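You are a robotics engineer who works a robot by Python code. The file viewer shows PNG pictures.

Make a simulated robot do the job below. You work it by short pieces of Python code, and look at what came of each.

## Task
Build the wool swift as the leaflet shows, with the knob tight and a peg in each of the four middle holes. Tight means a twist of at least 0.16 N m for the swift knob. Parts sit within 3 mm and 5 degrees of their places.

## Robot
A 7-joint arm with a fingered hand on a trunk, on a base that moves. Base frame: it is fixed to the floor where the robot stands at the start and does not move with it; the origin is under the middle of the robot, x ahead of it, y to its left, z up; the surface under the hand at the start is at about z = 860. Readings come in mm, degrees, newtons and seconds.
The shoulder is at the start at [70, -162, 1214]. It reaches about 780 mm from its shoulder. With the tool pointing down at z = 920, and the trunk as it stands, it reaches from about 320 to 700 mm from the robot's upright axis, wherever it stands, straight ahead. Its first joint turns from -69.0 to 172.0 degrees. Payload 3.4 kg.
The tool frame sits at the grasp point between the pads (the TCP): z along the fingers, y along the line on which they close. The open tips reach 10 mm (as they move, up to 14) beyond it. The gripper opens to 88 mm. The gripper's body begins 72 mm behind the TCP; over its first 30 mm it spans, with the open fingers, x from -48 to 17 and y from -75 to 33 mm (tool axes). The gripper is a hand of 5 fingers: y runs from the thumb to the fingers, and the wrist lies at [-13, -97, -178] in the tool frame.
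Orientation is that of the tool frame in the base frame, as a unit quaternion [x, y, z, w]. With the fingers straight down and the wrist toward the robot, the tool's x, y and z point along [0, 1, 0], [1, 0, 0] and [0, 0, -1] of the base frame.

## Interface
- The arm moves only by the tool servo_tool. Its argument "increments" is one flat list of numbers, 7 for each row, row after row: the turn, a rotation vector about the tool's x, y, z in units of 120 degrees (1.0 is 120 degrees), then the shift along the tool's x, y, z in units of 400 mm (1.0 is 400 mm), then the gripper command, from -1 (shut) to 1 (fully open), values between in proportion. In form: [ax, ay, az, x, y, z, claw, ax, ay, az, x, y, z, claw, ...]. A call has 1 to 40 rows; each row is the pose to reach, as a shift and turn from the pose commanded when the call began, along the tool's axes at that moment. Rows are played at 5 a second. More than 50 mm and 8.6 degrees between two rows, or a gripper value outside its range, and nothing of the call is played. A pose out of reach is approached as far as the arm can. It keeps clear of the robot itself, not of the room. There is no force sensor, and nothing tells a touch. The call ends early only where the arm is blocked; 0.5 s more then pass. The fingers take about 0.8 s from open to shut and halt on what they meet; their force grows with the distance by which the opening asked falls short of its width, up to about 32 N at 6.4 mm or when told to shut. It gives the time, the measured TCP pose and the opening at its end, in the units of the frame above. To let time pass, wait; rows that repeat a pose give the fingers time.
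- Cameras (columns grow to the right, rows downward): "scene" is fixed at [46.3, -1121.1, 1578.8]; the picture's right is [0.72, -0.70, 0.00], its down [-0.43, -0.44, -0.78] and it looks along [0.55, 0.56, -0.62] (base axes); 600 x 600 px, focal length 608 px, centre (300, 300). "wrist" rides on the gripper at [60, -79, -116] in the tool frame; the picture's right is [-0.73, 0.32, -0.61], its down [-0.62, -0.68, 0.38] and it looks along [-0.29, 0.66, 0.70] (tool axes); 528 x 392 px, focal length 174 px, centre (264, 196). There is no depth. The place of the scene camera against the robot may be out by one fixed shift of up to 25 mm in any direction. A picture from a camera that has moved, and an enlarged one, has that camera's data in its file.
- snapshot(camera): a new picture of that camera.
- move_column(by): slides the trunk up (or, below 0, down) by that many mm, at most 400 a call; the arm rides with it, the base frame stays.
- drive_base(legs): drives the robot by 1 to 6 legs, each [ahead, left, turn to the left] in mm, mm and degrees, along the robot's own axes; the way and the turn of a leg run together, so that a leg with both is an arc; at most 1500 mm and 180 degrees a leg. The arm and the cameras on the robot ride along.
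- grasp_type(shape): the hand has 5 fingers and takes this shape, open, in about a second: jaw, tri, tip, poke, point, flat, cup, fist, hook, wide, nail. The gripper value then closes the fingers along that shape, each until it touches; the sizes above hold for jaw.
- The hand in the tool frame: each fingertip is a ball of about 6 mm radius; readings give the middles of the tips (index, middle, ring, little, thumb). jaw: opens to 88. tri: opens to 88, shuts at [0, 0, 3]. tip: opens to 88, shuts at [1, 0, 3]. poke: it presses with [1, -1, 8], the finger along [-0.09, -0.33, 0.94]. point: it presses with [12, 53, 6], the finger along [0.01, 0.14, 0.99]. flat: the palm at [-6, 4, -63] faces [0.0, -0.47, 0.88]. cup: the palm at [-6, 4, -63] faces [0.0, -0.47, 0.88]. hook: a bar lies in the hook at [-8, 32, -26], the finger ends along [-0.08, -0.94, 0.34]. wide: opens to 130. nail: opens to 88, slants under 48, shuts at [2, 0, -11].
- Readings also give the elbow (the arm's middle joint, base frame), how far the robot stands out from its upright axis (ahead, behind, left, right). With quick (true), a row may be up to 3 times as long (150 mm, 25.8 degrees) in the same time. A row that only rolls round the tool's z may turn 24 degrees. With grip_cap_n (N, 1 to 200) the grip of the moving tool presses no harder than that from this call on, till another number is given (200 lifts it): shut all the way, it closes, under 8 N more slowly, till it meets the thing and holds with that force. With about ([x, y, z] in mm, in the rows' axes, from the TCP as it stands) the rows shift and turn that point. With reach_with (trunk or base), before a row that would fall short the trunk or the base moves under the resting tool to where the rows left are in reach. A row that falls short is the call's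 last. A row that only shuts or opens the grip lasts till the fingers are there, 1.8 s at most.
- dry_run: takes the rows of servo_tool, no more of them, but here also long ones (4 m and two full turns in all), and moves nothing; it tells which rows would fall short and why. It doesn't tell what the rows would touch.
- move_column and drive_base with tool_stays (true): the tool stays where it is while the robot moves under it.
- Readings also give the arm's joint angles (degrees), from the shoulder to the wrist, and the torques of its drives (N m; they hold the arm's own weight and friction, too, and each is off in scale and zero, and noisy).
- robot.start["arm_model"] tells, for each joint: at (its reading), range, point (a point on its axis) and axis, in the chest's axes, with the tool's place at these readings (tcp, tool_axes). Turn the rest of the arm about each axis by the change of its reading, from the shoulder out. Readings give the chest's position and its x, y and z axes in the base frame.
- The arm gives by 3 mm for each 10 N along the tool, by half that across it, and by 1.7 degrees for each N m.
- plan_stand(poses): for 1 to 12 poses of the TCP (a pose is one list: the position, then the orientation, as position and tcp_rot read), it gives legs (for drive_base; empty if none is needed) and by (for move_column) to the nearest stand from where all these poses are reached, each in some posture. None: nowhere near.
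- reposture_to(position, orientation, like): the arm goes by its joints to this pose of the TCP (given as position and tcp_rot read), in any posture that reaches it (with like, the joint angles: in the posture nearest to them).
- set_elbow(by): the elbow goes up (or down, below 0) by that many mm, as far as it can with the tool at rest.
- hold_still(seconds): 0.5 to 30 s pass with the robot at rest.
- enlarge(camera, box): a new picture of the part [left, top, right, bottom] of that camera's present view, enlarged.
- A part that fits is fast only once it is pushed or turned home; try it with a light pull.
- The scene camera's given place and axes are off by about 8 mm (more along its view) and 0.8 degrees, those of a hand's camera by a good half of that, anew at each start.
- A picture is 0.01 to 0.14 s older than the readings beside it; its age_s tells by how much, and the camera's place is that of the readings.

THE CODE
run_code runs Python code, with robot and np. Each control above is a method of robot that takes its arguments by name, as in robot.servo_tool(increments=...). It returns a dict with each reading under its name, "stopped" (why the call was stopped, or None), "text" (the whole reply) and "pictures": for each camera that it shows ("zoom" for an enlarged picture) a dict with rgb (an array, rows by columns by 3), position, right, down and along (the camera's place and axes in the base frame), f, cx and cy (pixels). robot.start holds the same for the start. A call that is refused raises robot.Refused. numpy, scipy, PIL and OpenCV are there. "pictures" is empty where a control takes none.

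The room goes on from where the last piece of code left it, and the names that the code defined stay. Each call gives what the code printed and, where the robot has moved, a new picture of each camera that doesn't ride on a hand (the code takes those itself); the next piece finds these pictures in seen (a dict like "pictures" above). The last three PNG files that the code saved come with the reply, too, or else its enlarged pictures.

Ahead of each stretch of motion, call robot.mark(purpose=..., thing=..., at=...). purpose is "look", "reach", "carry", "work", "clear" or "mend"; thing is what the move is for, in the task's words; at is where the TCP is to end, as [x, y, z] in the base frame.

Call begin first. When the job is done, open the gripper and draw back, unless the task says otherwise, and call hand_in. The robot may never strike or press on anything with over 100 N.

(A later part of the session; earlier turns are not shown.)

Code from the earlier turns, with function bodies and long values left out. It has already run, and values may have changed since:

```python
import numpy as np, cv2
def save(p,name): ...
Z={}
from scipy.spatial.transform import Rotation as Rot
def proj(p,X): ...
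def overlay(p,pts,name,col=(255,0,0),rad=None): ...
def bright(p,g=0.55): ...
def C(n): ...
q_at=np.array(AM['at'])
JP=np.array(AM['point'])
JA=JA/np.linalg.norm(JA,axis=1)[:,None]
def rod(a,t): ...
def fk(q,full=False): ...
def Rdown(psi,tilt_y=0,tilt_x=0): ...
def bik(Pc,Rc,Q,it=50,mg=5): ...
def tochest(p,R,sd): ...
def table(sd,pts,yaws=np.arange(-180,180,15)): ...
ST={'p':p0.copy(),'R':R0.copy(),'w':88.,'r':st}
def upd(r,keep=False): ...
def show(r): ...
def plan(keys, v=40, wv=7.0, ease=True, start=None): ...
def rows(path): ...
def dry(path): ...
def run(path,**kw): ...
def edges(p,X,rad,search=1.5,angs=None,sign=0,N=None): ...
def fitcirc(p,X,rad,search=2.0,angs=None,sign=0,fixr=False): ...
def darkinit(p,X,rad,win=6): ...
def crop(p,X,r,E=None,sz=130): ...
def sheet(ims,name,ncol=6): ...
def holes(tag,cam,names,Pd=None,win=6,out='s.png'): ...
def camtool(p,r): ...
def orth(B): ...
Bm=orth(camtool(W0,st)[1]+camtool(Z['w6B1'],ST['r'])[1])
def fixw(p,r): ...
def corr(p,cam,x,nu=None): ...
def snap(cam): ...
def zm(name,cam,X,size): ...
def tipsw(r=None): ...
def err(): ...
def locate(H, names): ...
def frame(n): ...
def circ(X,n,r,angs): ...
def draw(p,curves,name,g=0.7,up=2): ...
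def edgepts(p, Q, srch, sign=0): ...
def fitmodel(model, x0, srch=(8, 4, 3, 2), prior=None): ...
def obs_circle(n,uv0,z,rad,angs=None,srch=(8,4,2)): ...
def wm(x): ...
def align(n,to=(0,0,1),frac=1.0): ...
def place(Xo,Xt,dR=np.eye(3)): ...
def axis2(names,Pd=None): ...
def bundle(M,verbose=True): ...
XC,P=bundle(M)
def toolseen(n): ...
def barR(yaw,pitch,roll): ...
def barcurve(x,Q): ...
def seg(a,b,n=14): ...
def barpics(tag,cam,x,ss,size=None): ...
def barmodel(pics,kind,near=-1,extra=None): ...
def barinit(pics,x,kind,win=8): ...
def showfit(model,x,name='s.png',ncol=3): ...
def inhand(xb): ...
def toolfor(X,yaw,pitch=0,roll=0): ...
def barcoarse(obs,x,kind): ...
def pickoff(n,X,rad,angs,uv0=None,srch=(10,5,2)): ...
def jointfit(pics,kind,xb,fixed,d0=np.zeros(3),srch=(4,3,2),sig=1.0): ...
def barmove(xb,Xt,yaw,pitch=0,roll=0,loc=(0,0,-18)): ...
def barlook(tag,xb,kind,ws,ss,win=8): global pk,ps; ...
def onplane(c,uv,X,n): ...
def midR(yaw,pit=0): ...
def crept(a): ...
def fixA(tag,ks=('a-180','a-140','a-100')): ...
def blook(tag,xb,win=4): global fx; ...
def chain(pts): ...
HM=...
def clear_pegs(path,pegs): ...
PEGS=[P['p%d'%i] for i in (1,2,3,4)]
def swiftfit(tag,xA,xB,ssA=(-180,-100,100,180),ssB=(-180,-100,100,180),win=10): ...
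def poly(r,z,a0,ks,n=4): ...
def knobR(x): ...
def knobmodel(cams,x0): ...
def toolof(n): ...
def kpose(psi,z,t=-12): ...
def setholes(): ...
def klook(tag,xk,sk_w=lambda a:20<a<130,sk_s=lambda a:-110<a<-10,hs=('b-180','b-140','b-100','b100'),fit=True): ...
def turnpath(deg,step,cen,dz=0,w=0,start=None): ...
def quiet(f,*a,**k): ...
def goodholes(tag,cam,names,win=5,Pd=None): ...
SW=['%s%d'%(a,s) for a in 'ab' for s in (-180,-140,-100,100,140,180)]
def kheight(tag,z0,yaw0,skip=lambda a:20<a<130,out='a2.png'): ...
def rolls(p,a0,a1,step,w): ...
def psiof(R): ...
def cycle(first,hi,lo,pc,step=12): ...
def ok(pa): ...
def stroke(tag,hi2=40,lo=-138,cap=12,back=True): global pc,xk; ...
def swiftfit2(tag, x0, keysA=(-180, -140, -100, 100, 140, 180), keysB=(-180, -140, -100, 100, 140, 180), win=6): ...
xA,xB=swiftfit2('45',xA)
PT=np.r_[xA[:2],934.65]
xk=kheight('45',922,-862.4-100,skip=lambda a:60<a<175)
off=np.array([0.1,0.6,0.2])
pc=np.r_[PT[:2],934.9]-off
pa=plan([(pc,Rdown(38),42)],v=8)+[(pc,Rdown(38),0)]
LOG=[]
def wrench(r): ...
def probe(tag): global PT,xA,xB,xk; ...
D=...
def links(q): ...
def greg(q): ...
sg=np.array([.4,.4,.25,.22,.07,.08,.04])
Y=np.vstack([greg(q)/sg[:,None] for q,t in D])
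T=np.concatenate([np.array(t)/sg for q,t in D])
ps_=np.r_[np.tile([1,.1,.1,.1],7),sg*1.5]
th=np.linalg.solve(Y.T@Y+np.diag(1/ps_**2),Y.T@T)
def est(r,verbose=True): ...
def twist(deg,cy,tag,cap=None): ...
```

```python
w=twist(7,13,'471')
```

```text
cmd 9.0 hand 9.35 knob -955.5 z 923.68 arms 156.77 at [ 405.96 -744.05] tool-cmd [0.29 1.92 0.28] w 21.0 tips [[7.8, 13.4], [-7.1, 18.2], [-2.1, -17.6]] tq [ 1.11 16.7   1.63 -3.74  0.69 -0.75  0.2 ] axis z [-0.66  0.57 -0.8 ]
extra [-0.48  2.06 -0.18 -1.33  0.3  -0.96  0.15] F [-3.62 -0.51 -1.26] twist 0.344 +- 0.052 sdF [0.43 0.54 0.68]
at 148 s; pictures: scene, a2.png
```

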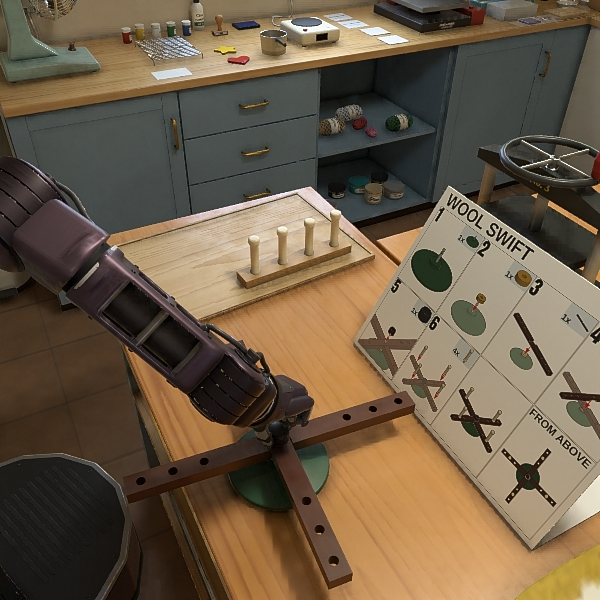

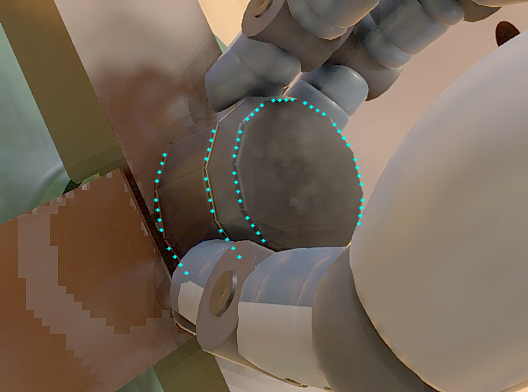

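```python
setholes(); HOLES={k:P[k].copy() for k in ('b140','a-140','a140','b-140')}; print(HOLES)
HM0=HM.copy()
def openhand(w):
    H_=HM0.copy(); dy=(w-44)/2
    for i,h in enumerate(H_):
        if abs(h[0])<10 and h[2]>-60 and abs(h[1])>20: H_[i,1]+=np.sign(h[1])*dy*np.interp(h[2],[-60,-35,-12,3],[0,.6,.9,1])
    return H_
HM=openhand(36); zg=961.3-24
for i in range(4):
    print(i+1,{a:clear_pegs([(np.r_[PEGS[i][:2],zg],Rdown(a),36)],PEGS[i+1:] or [np.array([0,0,0.])])[0] for a in (-60,-50,-40,-30,-14,0,10,20,30)})
def test(seq):
    d=robot.dry_run(increments=rows([(np.array(p,float),Rdown(a),36) for p,a in seq])); t=d['text']; return 'OK' if 'every row' in t else t[:170]
up0=(np.r_[ST['p'][:2],990],9)
for i in range(4):
    for a in (-50,-40,10): print('peg',i+1,a,test([up0,(np.r_[PEGS[i][:2],985],a),(np.r_[PEGS[i][:2],zg],a)]))
for k,X in HOLES.items():
    for a in (-110,-80,-50,-20,10): print(k,a,test([up0,(np.r_[PEGS[0][:2],985],-40),((540,-560,1020),(a-40)/2),(np.r_[X[:2],1005],a),(np.r_[X[:2],972],a)]))
```

```text
{'b140': array([ 350.31, -872.52,  921.7 ]), 'a-140': array([ 534.62, -799.27,  921.7 ]), 'a140': array([ 277.31, -688.84,  921.7 ]), 'b-140': array([ 461.61, -615.59,  921.7 ])}
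1 {-60: 17, -50: 11, -40: 7, -30: 4, -14: 5, 0: 3, 10: 4, 20: 9, 30: 15}
2 {-60: 16, -50: 10, -40: 6, -30: 3, -14: 4, 0: 2, 10: 4, 20: 8, 30: 14}
3 {-60: 16, -50: 10, -40: 6, -30: 3, -14: 5, 0: 2, 10: 4, 20: 9, 30: 14}
4 {-60: 1303, -50: 1301, -40: 1300, -30: 1300, -14: 1300, 0: 1302, 10: 1304, 20: 1306, 30: 1308}
peg 1 -50 OK
peg 1 -40 would fall short: row 2 (row 2: joint 2 at its end (1 is at the shoulder); short by 207.0 mm and 24.0 degrees; another posture of the arm reaches the last pose; with reac
peg 1 10 would fall short: row 2, 3 (row 2: joint 2, 7 at its end (1 is at the shoulder); short by 13.0 mm and 1.0 degrees; another posture of the arm reaches the last pose; with 
peg 2 -50 would fall short: row 2, 3 (row 2: joint 2 at its end (1 is at the shoulder); short by 233.0 mm and 31.0 degrees; another posture of the arm reaches the last pose; with r
peg 2 -40 would fall short: row 2, 3 (row 2: joint 2, 7 at its end (1 is at the shoulder); short by 205.0 mm and 23.0 degrees; another posture of the arm reaches the last pose; wit
peg 2 10 OK
peg 3 -50 would fall short: row 2, 3 (row 2: joint 2, 7 at its end (1 is at the shoulder); short by 237.0 mm and 29.0 degrees; another posture of the arm reaches the last pose; wit
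peg 3 -40 would fall short: row 2, 3 (row 2: joint 2, 7 at its end (1 is at the shoulder); short by 214.0 mm and 22.0 degrees; another posture of the arm reaches the last pose; wit
peg 3 10 OK
peg 4 -50 would fall short: row 2, 3 (row 2: joint 2, 7 at its end (1 is at the shoulder); short by 248.0 mm and 28.0 degrees; another posture of the arm reaches the last pose; wit
peg 4 -40 would fall short: row 2, 3 (row 2: joint 2, 7 at its end (1 is at the shoulder); short by 224.0 mm and 21.0 degrees; another posture of the arm reaches the last pose; wit
peg 4 10 would fall short: row 2, 3 (row 2: joint 1, 2 at its end (1 is at the shoulder); short by 13.0 mm and 0.0 degrees; another posture of the arm reaches the last pose; with 
b140 -110 would fall short: row 2 (row 2: joint 2 at its end (1 is at the shoulder); short by 207.0 mm and 24.0 degrees; another posture of the arm reaches the last pose; with reac
b140 -80 would fall short: row 2 (row 2: joint 2 at its end (1 is at the shoulder); short by 207.0 mm and 24.0 degrees; another posture of the arm reaches the last pose; with reac
b140 -50 would fall short: row 2 (row 2: joint 2 at its end (1 is at the shoulder); short by 207.0 mm and 24.0 degrees; another posture of the arm reaches the last pose; with reac
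b140 -20 would fall short: row 2 (row 2: joint 2 at its end (1 is at the shoulder); short by 207.0 mm and 24.0 degrees; another posture of the arm reaches the last pose; with reac
b140 10 would fall short: row 2, 4, 5 (row 2: joint 2 at its end (1 is at the shoulder); short by 207.0 mm and 24.0 degrees; no clear posture reaches the last pose from here; it 
a-140 -110 would fall short: row 2 (row 2: joint 2 at its end (1 is at the shoulder); short by 207.0 mm and 24.0 degrees; another posture of the arm reaches the last pose; with reac
a-140 -80 would fall short: row 2 (row 2: joint 2 at its end (1 is at the shoulder); short by 207.0 mm and 24.0 degrees; another posture of the arm reaches the last pose; with reac
a-140 -50 would fall short: row 2 (row 2: joint 2 at its end (1 is at the shoulder); short by 207.0 mm and 24.0 degrees; another posture of the arm reaches the last pose; with reac
a-140 -20 would fall short: row 2 (row 2: joint 2 at its end (1 is at the shoulder); short by 207.0 mm and 24.0 degrees; another posture of the arm reaches the last pose; with reac
a-140 10 would fall short: row 2, 4 (row 2: joint 2 at its end (1 is at the shoulder); short by 207.0 mm and 24.0 degrees; another posture of the arm reaches the last pose; with r
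a140 -110 would fall short: row 2 (row 2: joint 2 at its end (1 is at the shoulder); short by 207.0 mm and 24.0 degrees; another posture of the arm reaches the last pose; with reac
a140 -80 would fall short: row 2 (row 2: joint 2 at its end (1 is at the shoulder); short by 207.0 mm and 24.0 degrees; another posture of the arm reaches the last pose; with reac
a140 -50 would fall short: row 2, 5 (row 2: joint 2 at its end (1 is at the shoulder); short by 207.0 mm and 24.0 degrees; another posture of the arm reaches the last pose; with r
a140 -20 would fall short: row 2 (row 2: joint 2 at its end (1 is at the shoulder); short by 207.0 mm and 24.0 degrees; another posture of the arm reaches the last pose; with reac
a140 10 would fall short: row 2 (row 2: joint 2 at its end (1 is at the shoulder); short by 207.0 mm and 24.0 degrees; another posture of the arm reaches the last pose; with reac
b-140 -110 would fall short: row 2 (row 2: joint 2 at its end (1 is at the shoulder); short by 207.0 mm and 24.0 degrees; another posture of the arm reaches the last pose; with reac
b-140 -80 would fall short: row 2 (row 2: joint 2 at its end (1 is at the shoulder); short by 207.0 mm and 24.0 degrees; another posture of the arm reaches the last pose; with reac
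b-140 -50 would fall short: row 2 (row 2: joint 2 at its end (1 is at the shoulder); short by 207.0 mm and 24.0 degrees; another posture of the arm reaches the last pose; with reac
b-140 -20 would fall short: row 2 (row 2: joint 2 at its end (1 is at the shoulder); short by 207.0 mm and 24.0 degrees; another posture of the arm reaches the last pose; with reac
b-140 10 would fall short: row 2 (row 2: joint 2 at its end (1 is at the shoulder); short by 207.0 mm and 24.0 degrees; another posture of the arm reaches the last pose; with reac
at 148 s; pictures: scene
```

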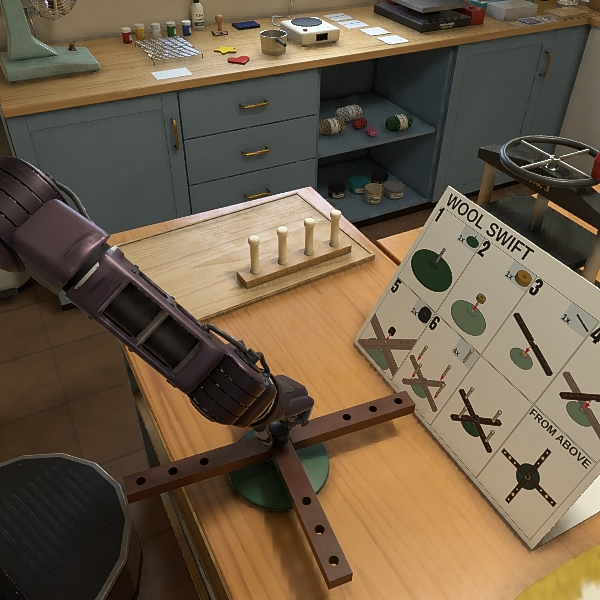

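```python
def dtest(path):
    d=robot.dry_run(increments=rows(path)); t=d['text']; return 'OK' if 'every row' in t else t[:200]
p1=ST['p'].copy(); R1=ST['R']; rel=[(p1,R1,42)]
def topeg(i,a,mid,w=36):
    g=np.r_[PEGS[i][:2],zg]
    return plan([(p1+[0,0,35],Rdown(0),42)]+[(np.array(m[:3],float),Rdown(m[3]),40) for m in mid]+[(g+[0,0,48],Rdown(a),w)],v=45,wv=8,start=rel[-1])
for a,mid in [(-50,[(450,-700,1000,-45),(580,-520,1010,-52)]),(-50,[(500,-630,1000,-30)]),(-50,[(420,-730,1000,-55),(560,-540,1010,-55)]),(25,[(420,-730,1000,-55),(560,-540,1010,-20)]),(25,[(520,-600,1000,10)])]:
    pa=topeg(0,a,mid); g=np.r_[PEGS[0][:2],zg]; print(a,mid,len(pa),dtest(rel+pa+plan([(g,Rdown(a),36)],v=25,start=pa[-1])))
```

```text
-50 [(450, -700, 1000, -45), (580, -520, 1010, -52)] 17 would fall short: row 9, 10, 11, 12, 13, 14, 15, 16, 17, 18, 19, 20, 21, 22 (row 9: joint 2, 7 at its end (1 is at the shoulder); short by 10.0 mm and 2.0 degrees; another posture of the arm reaches t
-50 [(500, -630, 1000, -30)] 13 would fall short: row 7, 8, 9, 10, 11, 12, 13, 14, 15, 16, 17, 18 (row 7: joint 2, 7 at its end (1 is at the shoulder); short by 12.0 mm and 2.0 degrees; another posture of the arm reaches the last po
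-50 [(420, -730, 1000, -55), (560, -540, 1010, -55)] 19 would fall short: row 10, 11, 12, 13, 14, 15, 16, 17, 18, 19, 20, 21, 22, 23, 24 (row 10: joint 2 at its end (1 is at the shoulder); short by 10.0 mm and 5.0 degrees; another posture of the arm reache
25 [(420, -730, 1000, -55), (560, -540, 1010, -20)] 21 would fall short: row 11, 12, 13, 14, 15, 16, 17, 18 (row 11: joint 2, 7 at its end (1 is at the shoulder); short by 25.0 mm and 5.0 degrees; another posture of the arm reaches the last pose; with rea
25 [(520, -600, 1000, 10)] 12 OK
at 148 s; pictures: scene
```

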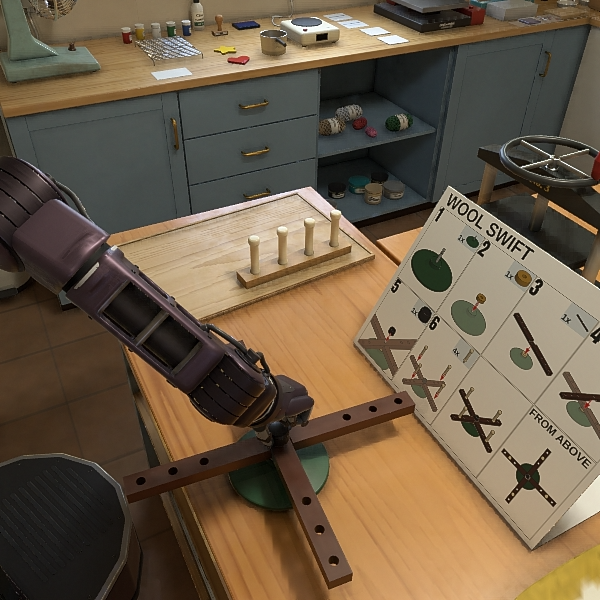

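```python
def trip(start,i,a,X,b,v=90,wv=14):
    g=np.r_[PEGS[i][:2],zg]; h=np.r_[X[:2],0]
    k1=[(start[0]+[0,0,35],start[1],40),((start[0]+g)/2*[1,1,0]+[0,0,1010],Rdown((psiof(start[1])+a)/2),36),(g+[0,0,48],Rdown(a),36),(g,Rdown(a),36)]
    A=plan(k1,v=v,wv=wv,ease=False,start=start)
    k2=[(g+[0,0,50],Rdown(a),0),((g+h)/2*[1,1,0]+[0,0,1025],Rdown((a+b)/2),0),(h+[0,0,1005],Rdown(b),0),(h+[0,0,973],Rdown(b),0)]
    return A+plan(k2,v=v,wv=wv,ease=False,start=A[-1])
s0=(ST['p'],ST['R'],42)
for i in (0,1,2,3):
    for a in (25,10):
        print('peg',i+1,a,dtest(trip(s0,i,a,HOLES['a-140'],-10))[:150])
for k,X in HOLES.items():
    for b in (-60,-30,-10,10,25):
        print(k,b,dtest(trip(s0,0,25,X,b))[:150])
```

```text
peg 1 25 OK
peg 1 10 would fall short: row 6, 7 (row 6: joint 2, 7 at its end (1 is at the shoulder); short by 24.0 mm and 1.0 degrees; another posture of the arm reaches 
peg 2 25 OK
peg 2 10 OK
peg 3 25 OK
peg 3 10 OK
peg 4 25 would fall short: row 7, 8 (row 7: joint 1, 2 at its end (1 is at the shoulder); short by 60.0 mm and 2.0 degrees; another posture of the arm reaches 
peg 4 10 would fall short: row 7, 8 (row 7: joint 1, 2 at its end (1 is at the shoulder); short by 32.0 mm and 0.0 degrees; another posture of the arm reaches 
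b140 -60 OK
b140 -30 OK
b140 -10 OK
b140 10 would fall short: row 13, 14 (row 13: joint 6 at its end (1 is at the shoulder); short by 10.0 mm and 0.0 degrees; no clear posture reaches the last p
b140 25 would fall short: row 13, 14 (row 13: joint 6 at its end (1 is at the shoulder); short by 58.0 mm and 0.0 degrees; no clear posture reaches the last p
a-140 -60 OK
a-140 -30 OK
a-140 -10 OK
a-140 10 OK
a-140 25 would fall short: row 12 (row 12: joint 6 at its end (1 is at the shoulder); short by 57.0 mm and 0.0 degrees; no clear posture reaches the last pose 
a140 -60 would fall short: row 9, 10, 11, 12, 13, 14 (row 9: joint 2, 7 at its end (1 is at the shoulder); short by 62.0 mm and 9.0 degrees; another posture of
a140 -30 would fall short: row 11, 12, 13 (row 11: joint 2, 7 at its end (1 is at the shoulder); short by 11.0 mm and 1.0 degrees; another posture of the arm r
a140 -10 OK
a140 10 OK
a140 25 OK
b-140 -60 would fall short: row 8, 9, 10, 11, 12, 13 (row 8: joint 2, 7 at its end (1 is at the shoulder); short by 12.0 mm and 4.0 degrees; another posture of 
b-140 -30 would fall short: row 10, 11 (row 10: joint 2, 7 at its end (1 is at the shoulder); short by 75.0 mm and 12.0 degrees; another posture of the arm reac
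b-140 -10 OK
b-140 10 OK
b-140 25 OK
at 148 s; pictures: scene
```

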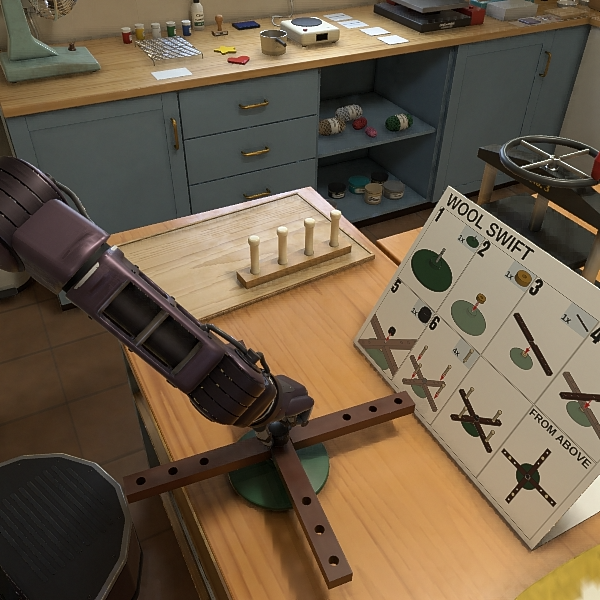

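```python
g=np.r_[PEGS[0][:2],zg]
pa=plan([(np.r_[PT[:2],972],Rdown(9),42),(np.array([520,-600,1000]),Rdown(15),38),(g+[0,0,48],Rdown(25),36)],v=42,wv=8,start=rel[-1])
print(clear_pegs(pa,PEGS))
if ok(rel+pa):
    robot.mark(purpose='clear',thing='knob',at=[PT[0],PT[1],972]); run(rel)
    robot.mark(purpose='reach',thing='peg',at=g.tolist()); r=run(pa); print(r['fingertips'],r['elbow'])
    xA,xB=swiftfit2('48',xA); setholes()
    zm('s48','scene',np.r_[PT[:2],928],60); cs=C('s48')
    x0=np.r_[PT[:2],923,xk[3],0,0]; md=knobmodel([(cs,lambda a:False)],x0); x=fitmodel(md,x0,srch=(10,6,3,2),prior=lambda y:np.r_[(y[:2]-PT[:2])*2,y[4:6]*20])
    draw(cs,[Q for _,Q in md(x)],'a1.png',g=.5,up=1)
    zm('w48','wrist',PEGS[0]-[0,0,30],130); save(bright(Z['w48'],.8),'a2.png')
```

```text
[372, 357, 320, 282, 243, 204, 165, 127, 90, 54, 21, 12, 16]
t 149.6 stopped None pos [ 406.5 -741.4  934.6] psi 8.92 z [-0.0043, 0.0011, -1.0] w 43.3 q [6.9, 125.2, -77.8, 80.4, 27.4, 47.5, 74.3] err [ 1.28  0.88 -0.1 ]
t 153.4 stopped None pos [ 664.8 -408.   986.6] psi 24.91 z [-0.0055, -0.0012, -1.0] w 37.1 q [-28.5, 145.6, -6.3, 101.9, 3.7, 16.4, 126.8] err [ 0.53 -0.64  1.3 ]
[[7.2, 24.0, 2.5], [-7.2, 23.9, 2.9], [-21.5, -6.2, -46.0], [-30.4, -7.2, -52.5], [0.2, -25.2, 2.0]] [372.3, -467.7, 1320.2]
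['a-180', 'a-140', 'a-100', 'a100', 'a140', 'a180', 'b-180', 'b-140', 'b-100', 'b100', 'b140', 'b180'] swift [ 406.03 -743.89  921.52  156.71    0.06    0.01    0.09] res 0.31
fit [ 405.33 -745.27  925.22 -956.59   -0.01    0.  ] median px 0.5 60
at 153 s; pictures: scene, a1.png, a2.png
```

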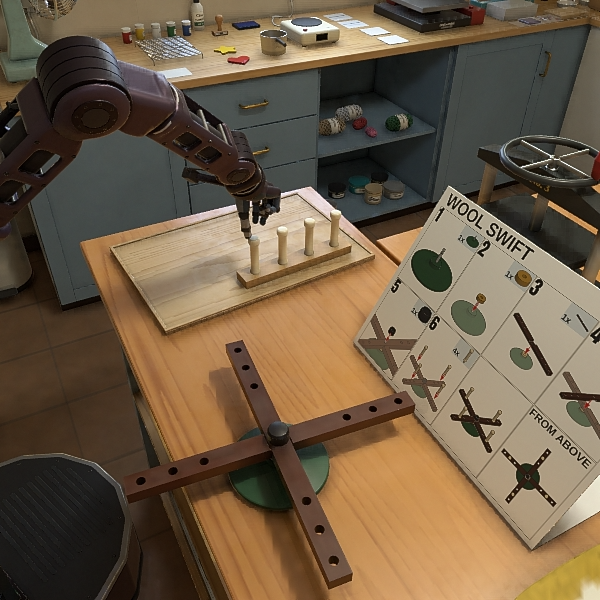

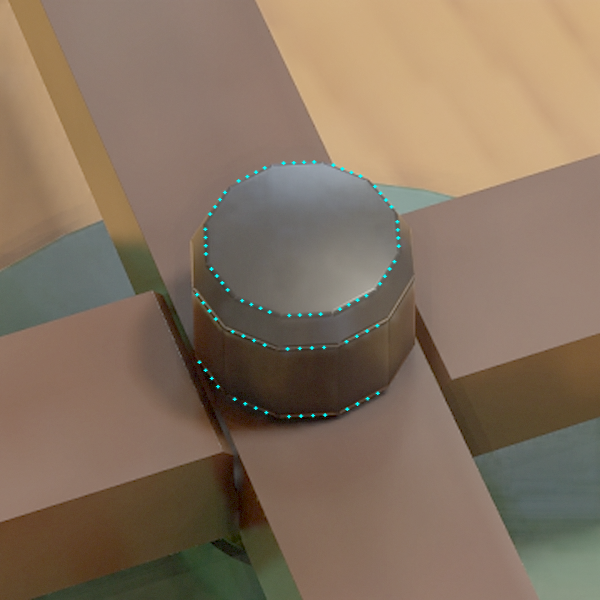

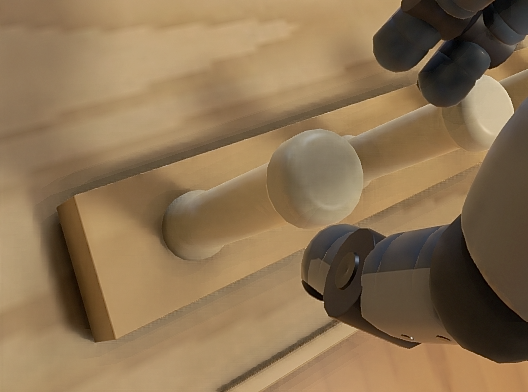

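```python
from scipy.spatial import ConvexHull
def pegR(x): return Rot.from_rotvec(np.radians([x[3],x[4],0])).as_matrix()
HEAD=[(0,7.8),(-1.2,9.8),(-3.5,10.95),(-10,10.95)]; FOOT=[(-71,9.9),(-75,9.9),(-76.4,9.2)]
TEN=[(-78,5.5),(-88,5.5),(-89,4.5)]
def hullpts(c,x,prof,keep,n=22):
    A=np.radians(np.arange(0,360,2.)); Q=np.vstack([np.c_[r*np.cos(A),r*np.sin(A),z+0*A] for z,r in prof])
    uv=proj(c,x[:3]+Q@pegR(x).T); hv=ConvexHull(uv).vertices; Qh,U=Q[hv],uv[hv]
    # resample evenly round the outline
    Qh=np.r_[Qh,Qh[:1]];U=np.r_[U,U[:1]]; L=np.r_[0,np.cumsum(np.linalg.norm(np.diff(U,axis=0),axis=1))]
    s=np.linspace(0,L[-1],60,endpoint=False); Qs=np.c_[[np.interp(s,L,Qh[:,i]) for i in range(3)]].T; Us=proj(c,x[:3]+Qs@pegR(x).T)
    cen=proj(c,x[:3]+pegR(x)@[0,0,np.mean([z for z,r in prof])]); up=proj(c,x[:3]+pegR(x)@[0,0,np.mean([z for z,r in prof])+5])-cen; up/=np.linalg.norm(up)
    d=Us-cen; ang=np.degrees(np.arctan2(d@[-up[1],up[0]],d@up)); 
    if keep[0]>=0 and keep[1]>180: ang=ang%360
    m=(ang>=keep[0])&(ang<=keep[1]); o=np.argsort(ang[m]); return Qs[m][o]
def sides(c,x,z0,z1,r,n=10):
    R=pegR(x); v=R.T@(c['position']-x[:3]); d=np.hypot(v[0],v[1]); az=np.arctan2(v[1],v[0]); a=np.arccos(r/d)
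    return [seg([r*np.cos(az+s*a),r*np.sin(az+s*a),z0],[r*np.cos(az+s*a),r*np.sin(az+s*a),z1],n) for s in (1,-1)]
def pegmodel(spec,x0):
    L=[]
    for c,parts in spec:
        for p in parts:
            if p[0]=='head': L.append((c,hullpts(c,x0,HEAD,p[1])))
            if p[0]=='foot': L.append((c,hullpts(c,x0,FOOT,p[1])))
            if p[0]=='ten': L.append((c,hullpts(c,x0,TEN,p[1])))
            if p[0]=='shaft': L+=[(c,Q) for i,Q in enumerate(sides(c,x0,p[1],p[2],8.0)) if len(p)<4 or i==p[3]]
    return lambda x:[(c,x[:3]+Q@pegR(x).T-(x[5:8] if ('grp' in c and len(x)>5) else 0)) for c,Q in L]
cs,cw=C('s31'),C('w48')
x0=np.r_[PEGS[0][:2],962,0,0,0,0,0]
md=pegmodel([(cs,[('head',(-110,110)),('shaft',-20,-62),('foot',(95,265))]),(cw,[('head',(-110,110)),('shaft',-35,-62),('foot',(95,265))])],x0)
xp=fitmodel(md,x0,srch=(10,6,3,2),prior=lambda y:np.r_[y[5:8]*2,(y[2]-962.2)*20]); showfit(md,xp,ncol=2)
print('tool',toolof('w48')[0]+xp[5:8],ST['p'])
```

```text
fit [ 663.68 -408.25  962.2     0.01    0.24    0.05   -0.45   -0.82] median px 0.32 149
tool [ 664.81 -408.53  985.59] [ 664.27 -407.36  985.3 ]
at 153 s; pictures: s.png
```

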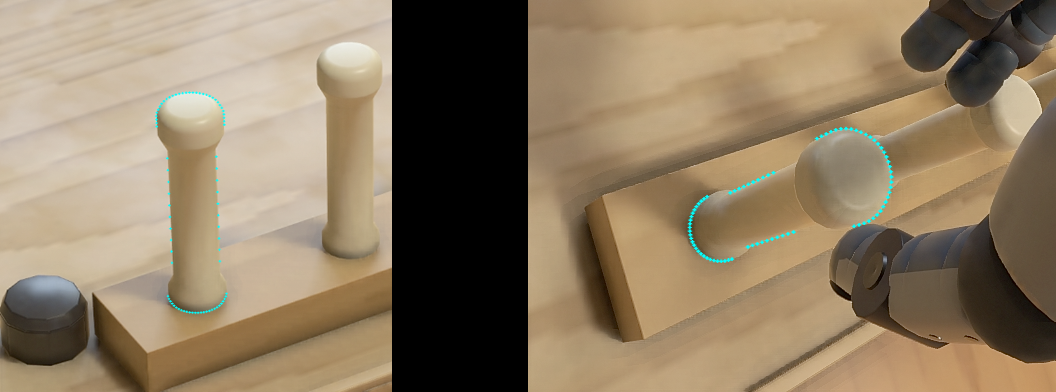

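```python
def peggrasp(xp,n):
    tp=toolof(n)[0]+xp[5:8]; gp=xp[:3]+pegR(xp)@[0,0,-24.3]+ST['R'][:,1]*0.3
    return gp-(tp-ST['p'])
g=peggrasp(xp,'w48'); R=ST['R']
pa=plan([(np.r_[g[:2],g[2]+25],R,36),(g,R,36)],v=18)+[(g,R,0)]; print(clear_pegs(pa,PEGS[1:]))
if ok(pa+[(g+[0,0,50],R,0)]):
    robot.mark(purpose='reach',thing='peg',at=g.tolist()); r=run(pa,grip_cap_n=10); print(r['fingertips'],r['joint torques'])
    zm('w49','wrist',PEGS[0]-[0,0,38],130); overlay(bright(C('w49'),.7),tipsw(),'a2.png',rad=6)
    zm('s49','scene',PEGS[0]-[0,0,35],70); save(bright(Z['s49'],.7),'a1.png')
```

```text
[23, 17, 14, 13, 13]
t 156.2 stopped None pos [ 664.5 -406.   937.3] psi 24.91 z [-0.0055, -0.0012, -1.0] w 7.8 q [-35.1, 141.7, -3.4, 103.3, 3.2, 9.5, 123.7] err [ 1.18  0.95 -0.31]
[[8.1, 5.9, 4.0], [-7.0, 10.7, 2.5], [-21.1, -6.5, -48.1], [-29.8, -7.6, -54.4], [0.5, -12.0, 2.0]] [10.23, 6.25, 2.79, -1.79, 0.15, -0.16, 0.03]
at 156 s; pictures: scene, a2.png, a1.png
```

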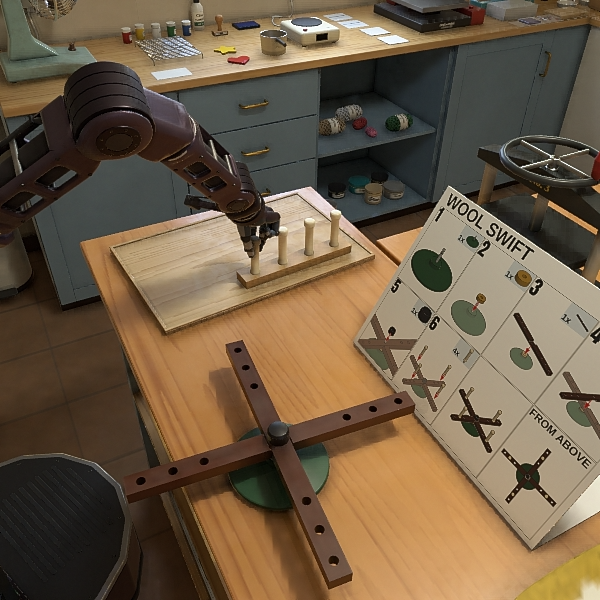

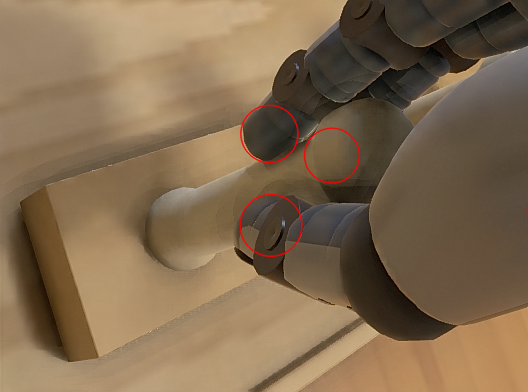

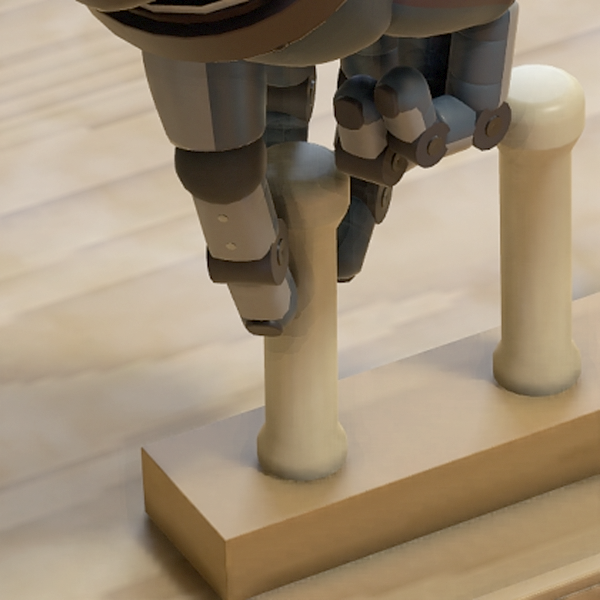

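```python
robot.mark(purpose='carry',thing='peg',at=[*HOLES['b140'][:2],974])
p1=ST['p'].copy(); r=run([(p1+[0,0,z],R,0) for z in (4,10,18,30,40)]); print(r['fingertips'],r['joint torques'])
zm('w50','wrist',PEGS[0]-[0,0,10],130); overlay(bright(C('w50'),.7),tipsw(),'a2.png',rad=6)
zm('s50','scene',PEGS[0]-[0,0,15],70); save(bright(Z['s50'],.7),'a1.png')
```

```text
t 157.8 stopped None pos [ 663.8 -406.9  977.6] psi 24.91 z [-0.0055, -0.0012, -1.0] w 6.7 q [-29.4, 145.1, -6.2, 102.7, 4.8, 15.0, 125.2] err [ 0.48  0.05 -0.01]
[[7.5, 5.6, 3.4], [-8.2, 10.7, 2.4], [-21.1, -5.1, -55.1], [-30.9, -3.5, -58.8], [0.4, -11.3, 1.9]] [9.77, 7.42, 2.76, -2.43, 0.21, -0.2, 0.07]
at 158 s; pictures: scene, a2.png, a1.png
```

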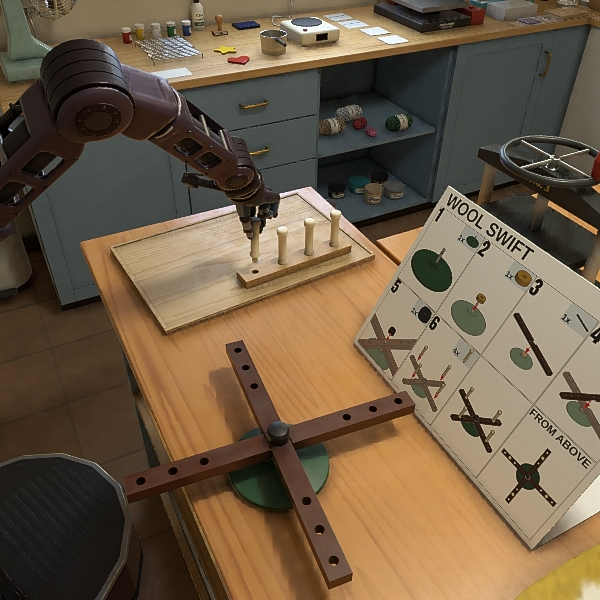

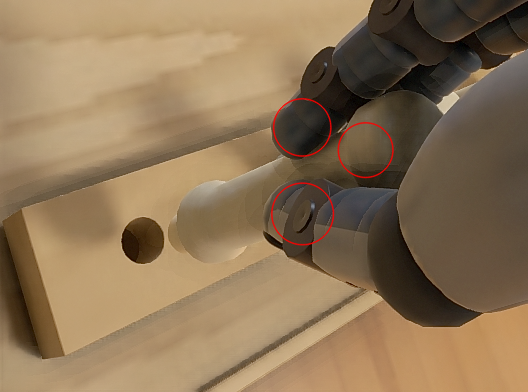

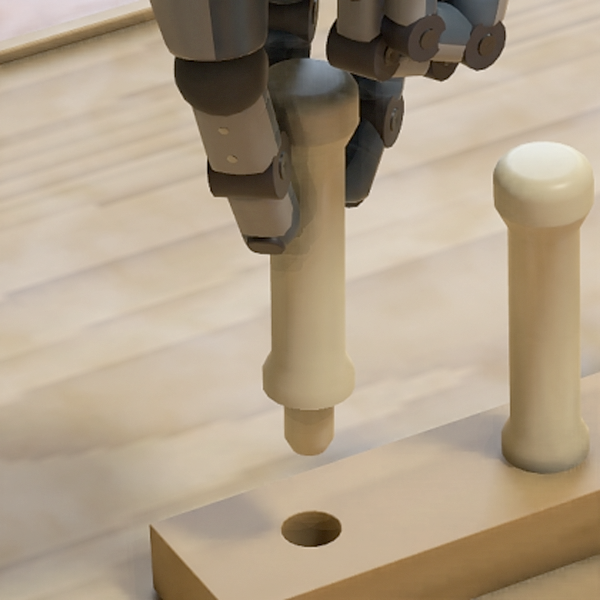

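```python
cs,cw=C('s50'),C('w50')
x0=np.r_[xp[:2],1002.2,0,0,0,0,0]
spec=[(cs,[('head',(10,110)),('shaft',-48,-63),('foot',(80,135)),('foot',(225,280))]),(cw,[('shaft',-45,-62,0),('shaft',-55,-64,1),('foot',(90,140)),('foot',(225,280))])]
md=pegmodel(spec,x0); xq=fitmodel(md,x0,srch=(12,6,3,2),prior=lambda y:np.r_[y[5:8]*3,(y[2]-1002.2)*3])
TEN=[(-78,5.5),(-88.5,5.5),(-92.4,3.8)]
md2=pegmodel([(cs,spec[0][1]+[('ten',(60,300))]),(cw,spec[1][1]+[('ten',(130,230))])],xq)
draw(cs,[Q for c_,Q in md2(xq) if c_ is cs],'a1.png');draw(cw,[Q for c_,Q in md2(xq) if c_ is cw],'a2.png');
```

```text
fit [ 666.8  -409.04 1001.1    -0.38    2.47   -0.16    0.07   -0.01] median px 0.43 89
at 158 s; pictures: a1.png, a2.png
```

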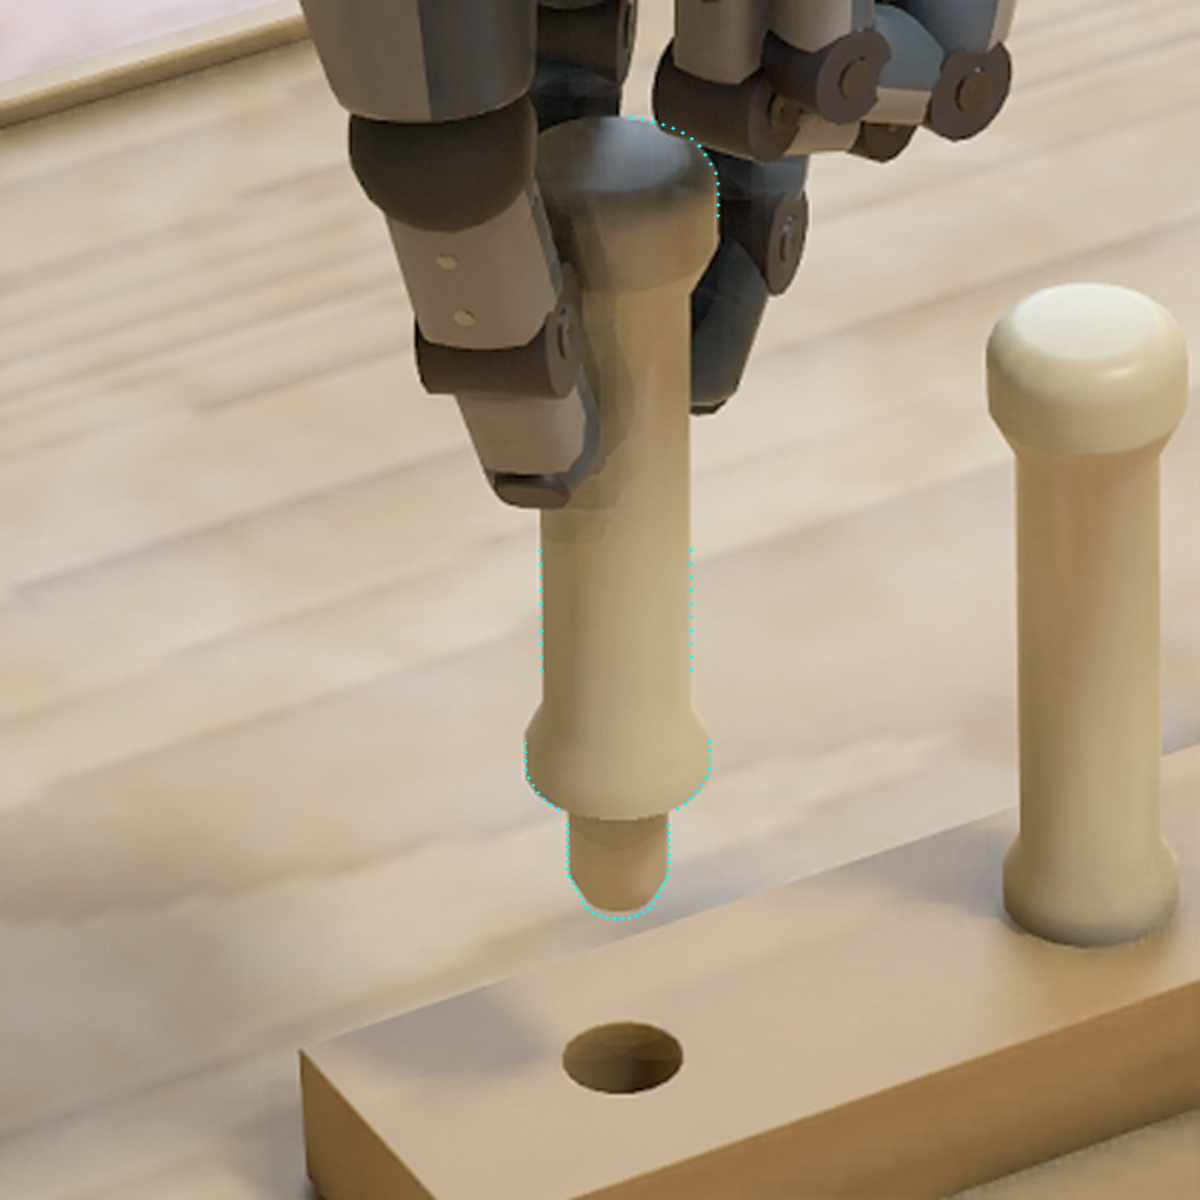

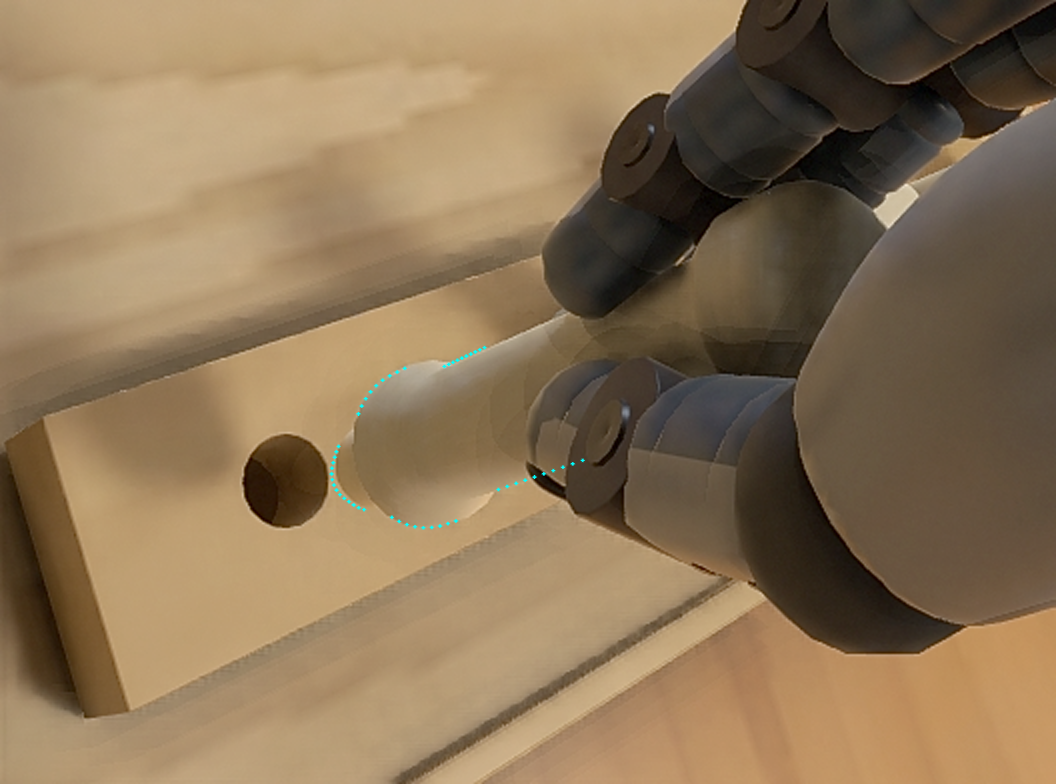

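```python
TEN=[(-78,5.5),(-87.4,5.5),(-91.4,3.8)]; TIP=np.array([0,0,-91.4])
def peginhand(x,n):
    tp,tR=toolof(n); tp=tp+(x[5:8] if len(x)>5 else 0); return tR.T@(x[:3]+pegR(x)@TIP-tp), tR.T@pegR(x)[:,2]
def pegpose(X,psi,ih):
    R=Rdown(psi); R=align(R@ih[1])@R; return np.array(X)-R@ih[0],R
ih=peginhand(xq,'w50'); print(ih)
HK='b140'; pE,RE=pegpose(HOLES[HK]+[0,0,11],-30,ih)
pa=plan([(np.array([630,-455,1015]),Rdown(20),0),(np.array([500,-650,1030]),Rdown(-5),0),(np.array([375,-835,1022]),Rdown(-27),0),(pE,RE,0)],v=42)
print(clear_pegs(pa,PEGS[1:]))
if ok(pa+[(pE-[0,0,27],RE,0)]):
    robot.mark(purpose='carry',thing='peg',at=(pE-[0,0,26]).tolist()); r=run(pa); print(r['fingertips'],r['elbow'])
    save(bright(snap('wrist'),.75),'w.png')
    zm('w51','wrist',HOLES[HK]+[0,0,30],120); zm('s51','scene',HOLES[HK]+[0,0,40],90); save(bright(Z['s51'],.7),'a1.png'); save(bright(Z['w51'],.7),'a2.png')
```

```text
(array([-2.34, -1.29, 67.65]), array([-0.01,  0.03, -1.  ]))
[34, 65, 95, 126, 161, 198, 236, 274, 314, 353, 393, 433, 473, 505, 524, 531]
t 161.5 stopped None pos [ 350.3 -868.2 1001.4] psi -29.73 z [0.0205, -0.0274, -0.9994] w 6.9 q [24.4, 123.0, -84.0, 58.3, 3.1, 42.8, 120.2] err [-0.62  1.16  1.08]
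[[6.5, 3.0, 2.2], [-7.1, 11.1, 2.8], [-21.3, -3.7, -55.4], [-30.9, -3.5, -58.8], [0.4, -11.3, 1.9]] [180.0, -585.1, 1246.2]
at 162 s; pictures: scene, w.png, a1.png, a2.png
```

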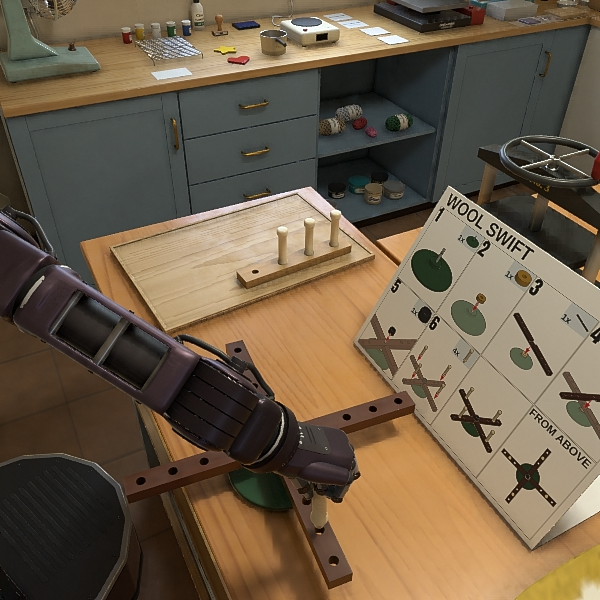

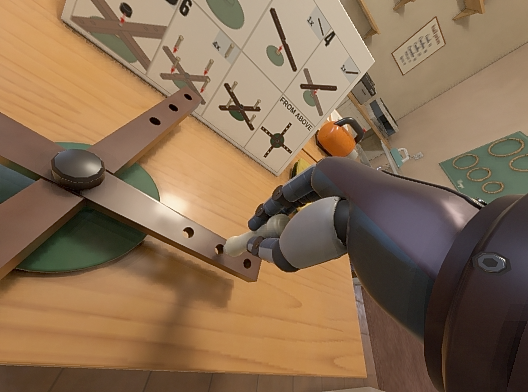

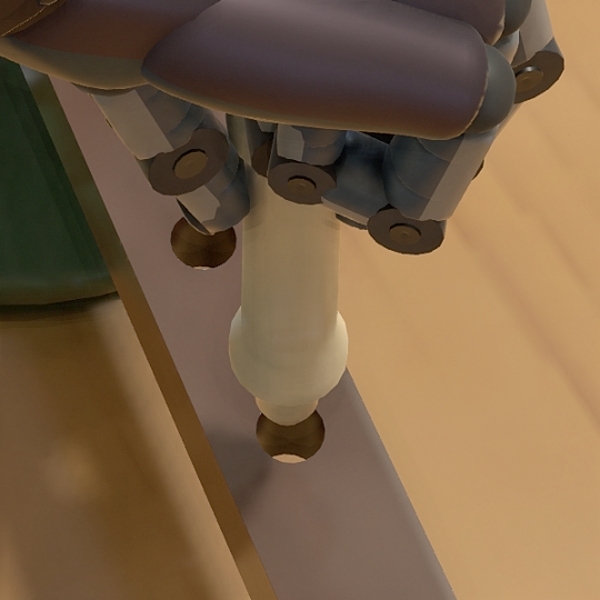

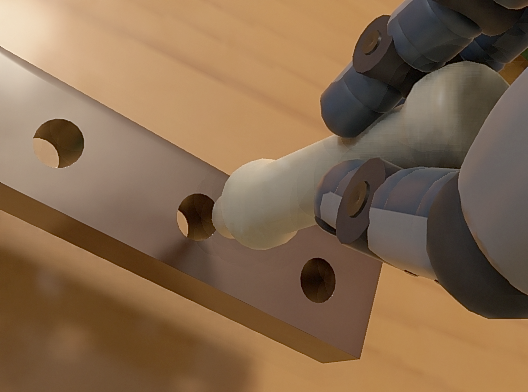

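```python
def peglook(tag,HK,ih,sspec,wspec,take=True):
    H=goodholes('w'+tag,'wrist',SW); 
    if take: zm('w'+tag,'wrist',HOLES[HK]+[0,0,30],120); zm('s'+tag,'scene',HOLES[HK]+[0,0,40],90)
    print(list(H)); tp=locate(H,list(H)); print('tool-cmd',tp-ST['p'])
    cs,cw=C('s'+tag),C('w'+tag); tp,tR=toolof('w'+tag); n=tR@ih[1]; tip=tp+tR@ih[0]
    x0=np.r_[tip+91.4*n,-np.degrees(n[1]),np.degrees(n[0])]
    spec=[(c,s) for c,s in ((cs,sspec),(cw,wspec)) if s]
    x=x0
    for sr in ((16,10,6),(5,3,2)):
        md=pegmodel(spec,x); x=fitmodel(md,x,srch=sr,prior=lambda y:np.r_[(y[2]-x0[2])*2,(y[3:5]-x0[3:5])*0.3])
    hc=circ(HOLES[HK],[0,0,1],5.95,np.arange(0,360,15.))
    sheet([draw(cw,[Q for c_,Q in md(x) if c_ is cw]+[hc],None,up=1.5),np.pad(cv2.resize(draw(cs,[Q for c_,Q in md(x) if c_ is cs]+[hc],None,up=1),(588,588)),((0,0),(0,204),(0,0)))],'s.png',2)
    tip=x[:3]+pegR(x)@TIP; print('tip - hole',tip-HOLES[HK],'tilt',x[3:5],'in hand',peginhand(x,'w'+tag)); return x
SS=[('shaft',-45,-62),('foot',(75,135)),('foot',(225,285)),('ten',(115,245))]
WS=[('shaft',-42,-60,0),('foot',(60,140)),('foot',(225,285)),('ten',(140,220)),('head',(-95,-45))]
xq=peglook('51',HK,ih,SS,WS[:-1],take=False)
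```

```text
['a-180', 'a-140', 'a-100', 'b100', 'b180']
tool by sight [ 349.05 -869.26 1001.36] rot [ 0.   -0.01 -0.03] res 0.4205877770241574
tool-cmd [-1.87  0.1   1.04]
fit [ 346.82 -872.18 1025.21   -0.81   -0.65] median px 0.34 107
fit [ 347.03 -872.04 1025.21   -0.91   -0.49] median px 0.33 102
tip - hole [-2.51 -0.97 12.13] tilt [-0.91 -0.49] in hand (array([-3.38, -0.91, 67.59]), array([-0.  ,  0.01, -1.  ]))
at 162 s; pictures: s.png
```

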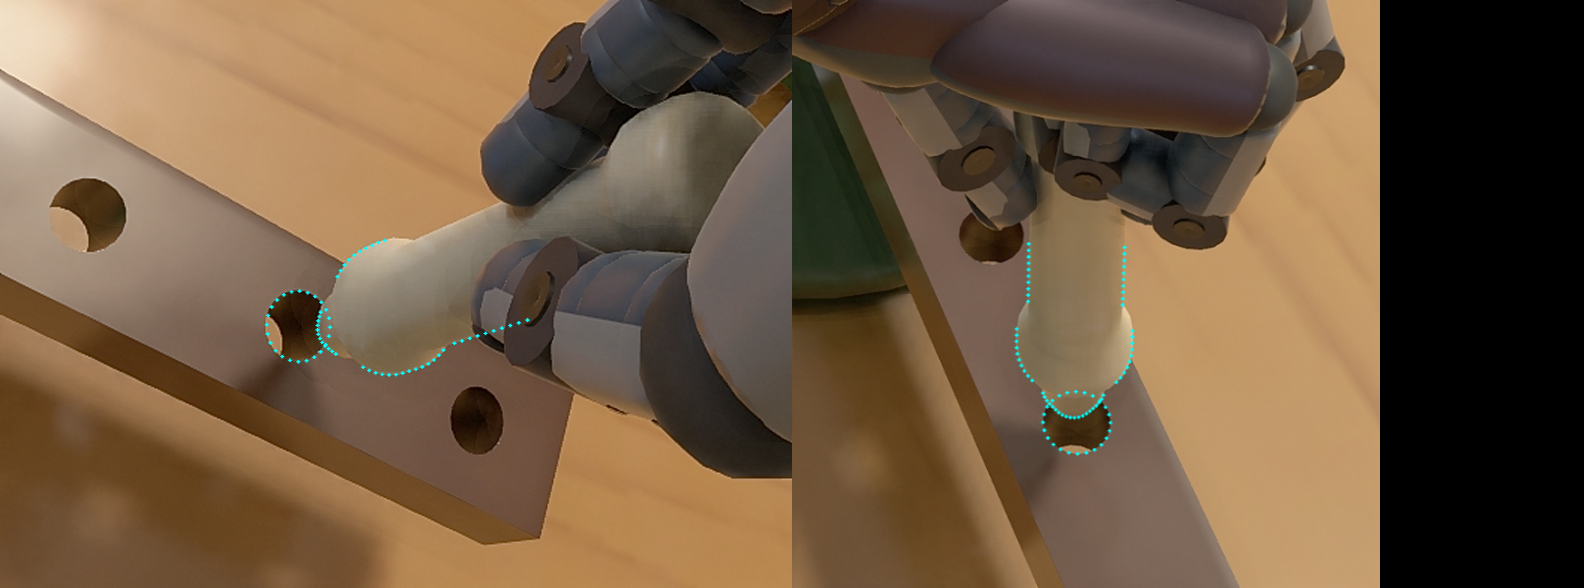

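```python
def insert(x,HK,zs=(6,2,-2,-6,-10,-13,-15)):
    tip=x[:3]+pegR(x)@TIP; dR=align(pegR(x)[:,2]); pa=[]
    for z in zs:
        pn,Rn=place(tip,HOLES[HK]+[0,0,z],dR); pa.append((pn,Rn,0))
    return pa
pa=insert(xq,HK)
if ok(pa):
    robot.mark(purpose='carry',thing='peg',at=pa[-1][0].tolist()); r=run(pa); print(r['fingertips']); est(r)
    zm('w52','wrist',HOLES[HK]+[0,0,20],120); zm('s52','scene',HOLES[HK]+[0,0,20],90); save(bright(Z['s52'],.7),'a1.png'); save(bright(Z['w52'],.7),'a2.png')
    swiftfit2('52',xA);
```

```text
t 164.1 stopped None pos [ 354.4 -867.9  973.8] psi -30.00 z [0.0214, -0.0131, -0.9997] w 6.9 q [25.7, 120.2, -85.6, 58.4, 3.6, 40.6, 119.1] err [0.4  1.54 0.58]
[[6.5, 3.0, 2.2], [-6.9, 10.2, 2.7], [-21.3, -3.7, -55.4], [-30.9, -3.5, -58.8], [-0.3, -12.2, 2.5]]
extra [ 0.15  1.    0.    0.31  0.02 -0.01 -0.02] F [ 0.2  -0.5  -0.83] twist -0.020 +- 0.057 sdF [0.41 0.6  0.61]
['a-180', 'a-140', 'a-100', 'a140', 'a180', 'b-180', 'b-140', 'b180'] swift [ 406.   -743.88  921.5   156.71    0.08    0.02   -0.75] res 0.75
at 164 s; pictures: scene, a1.png, a2.png
```

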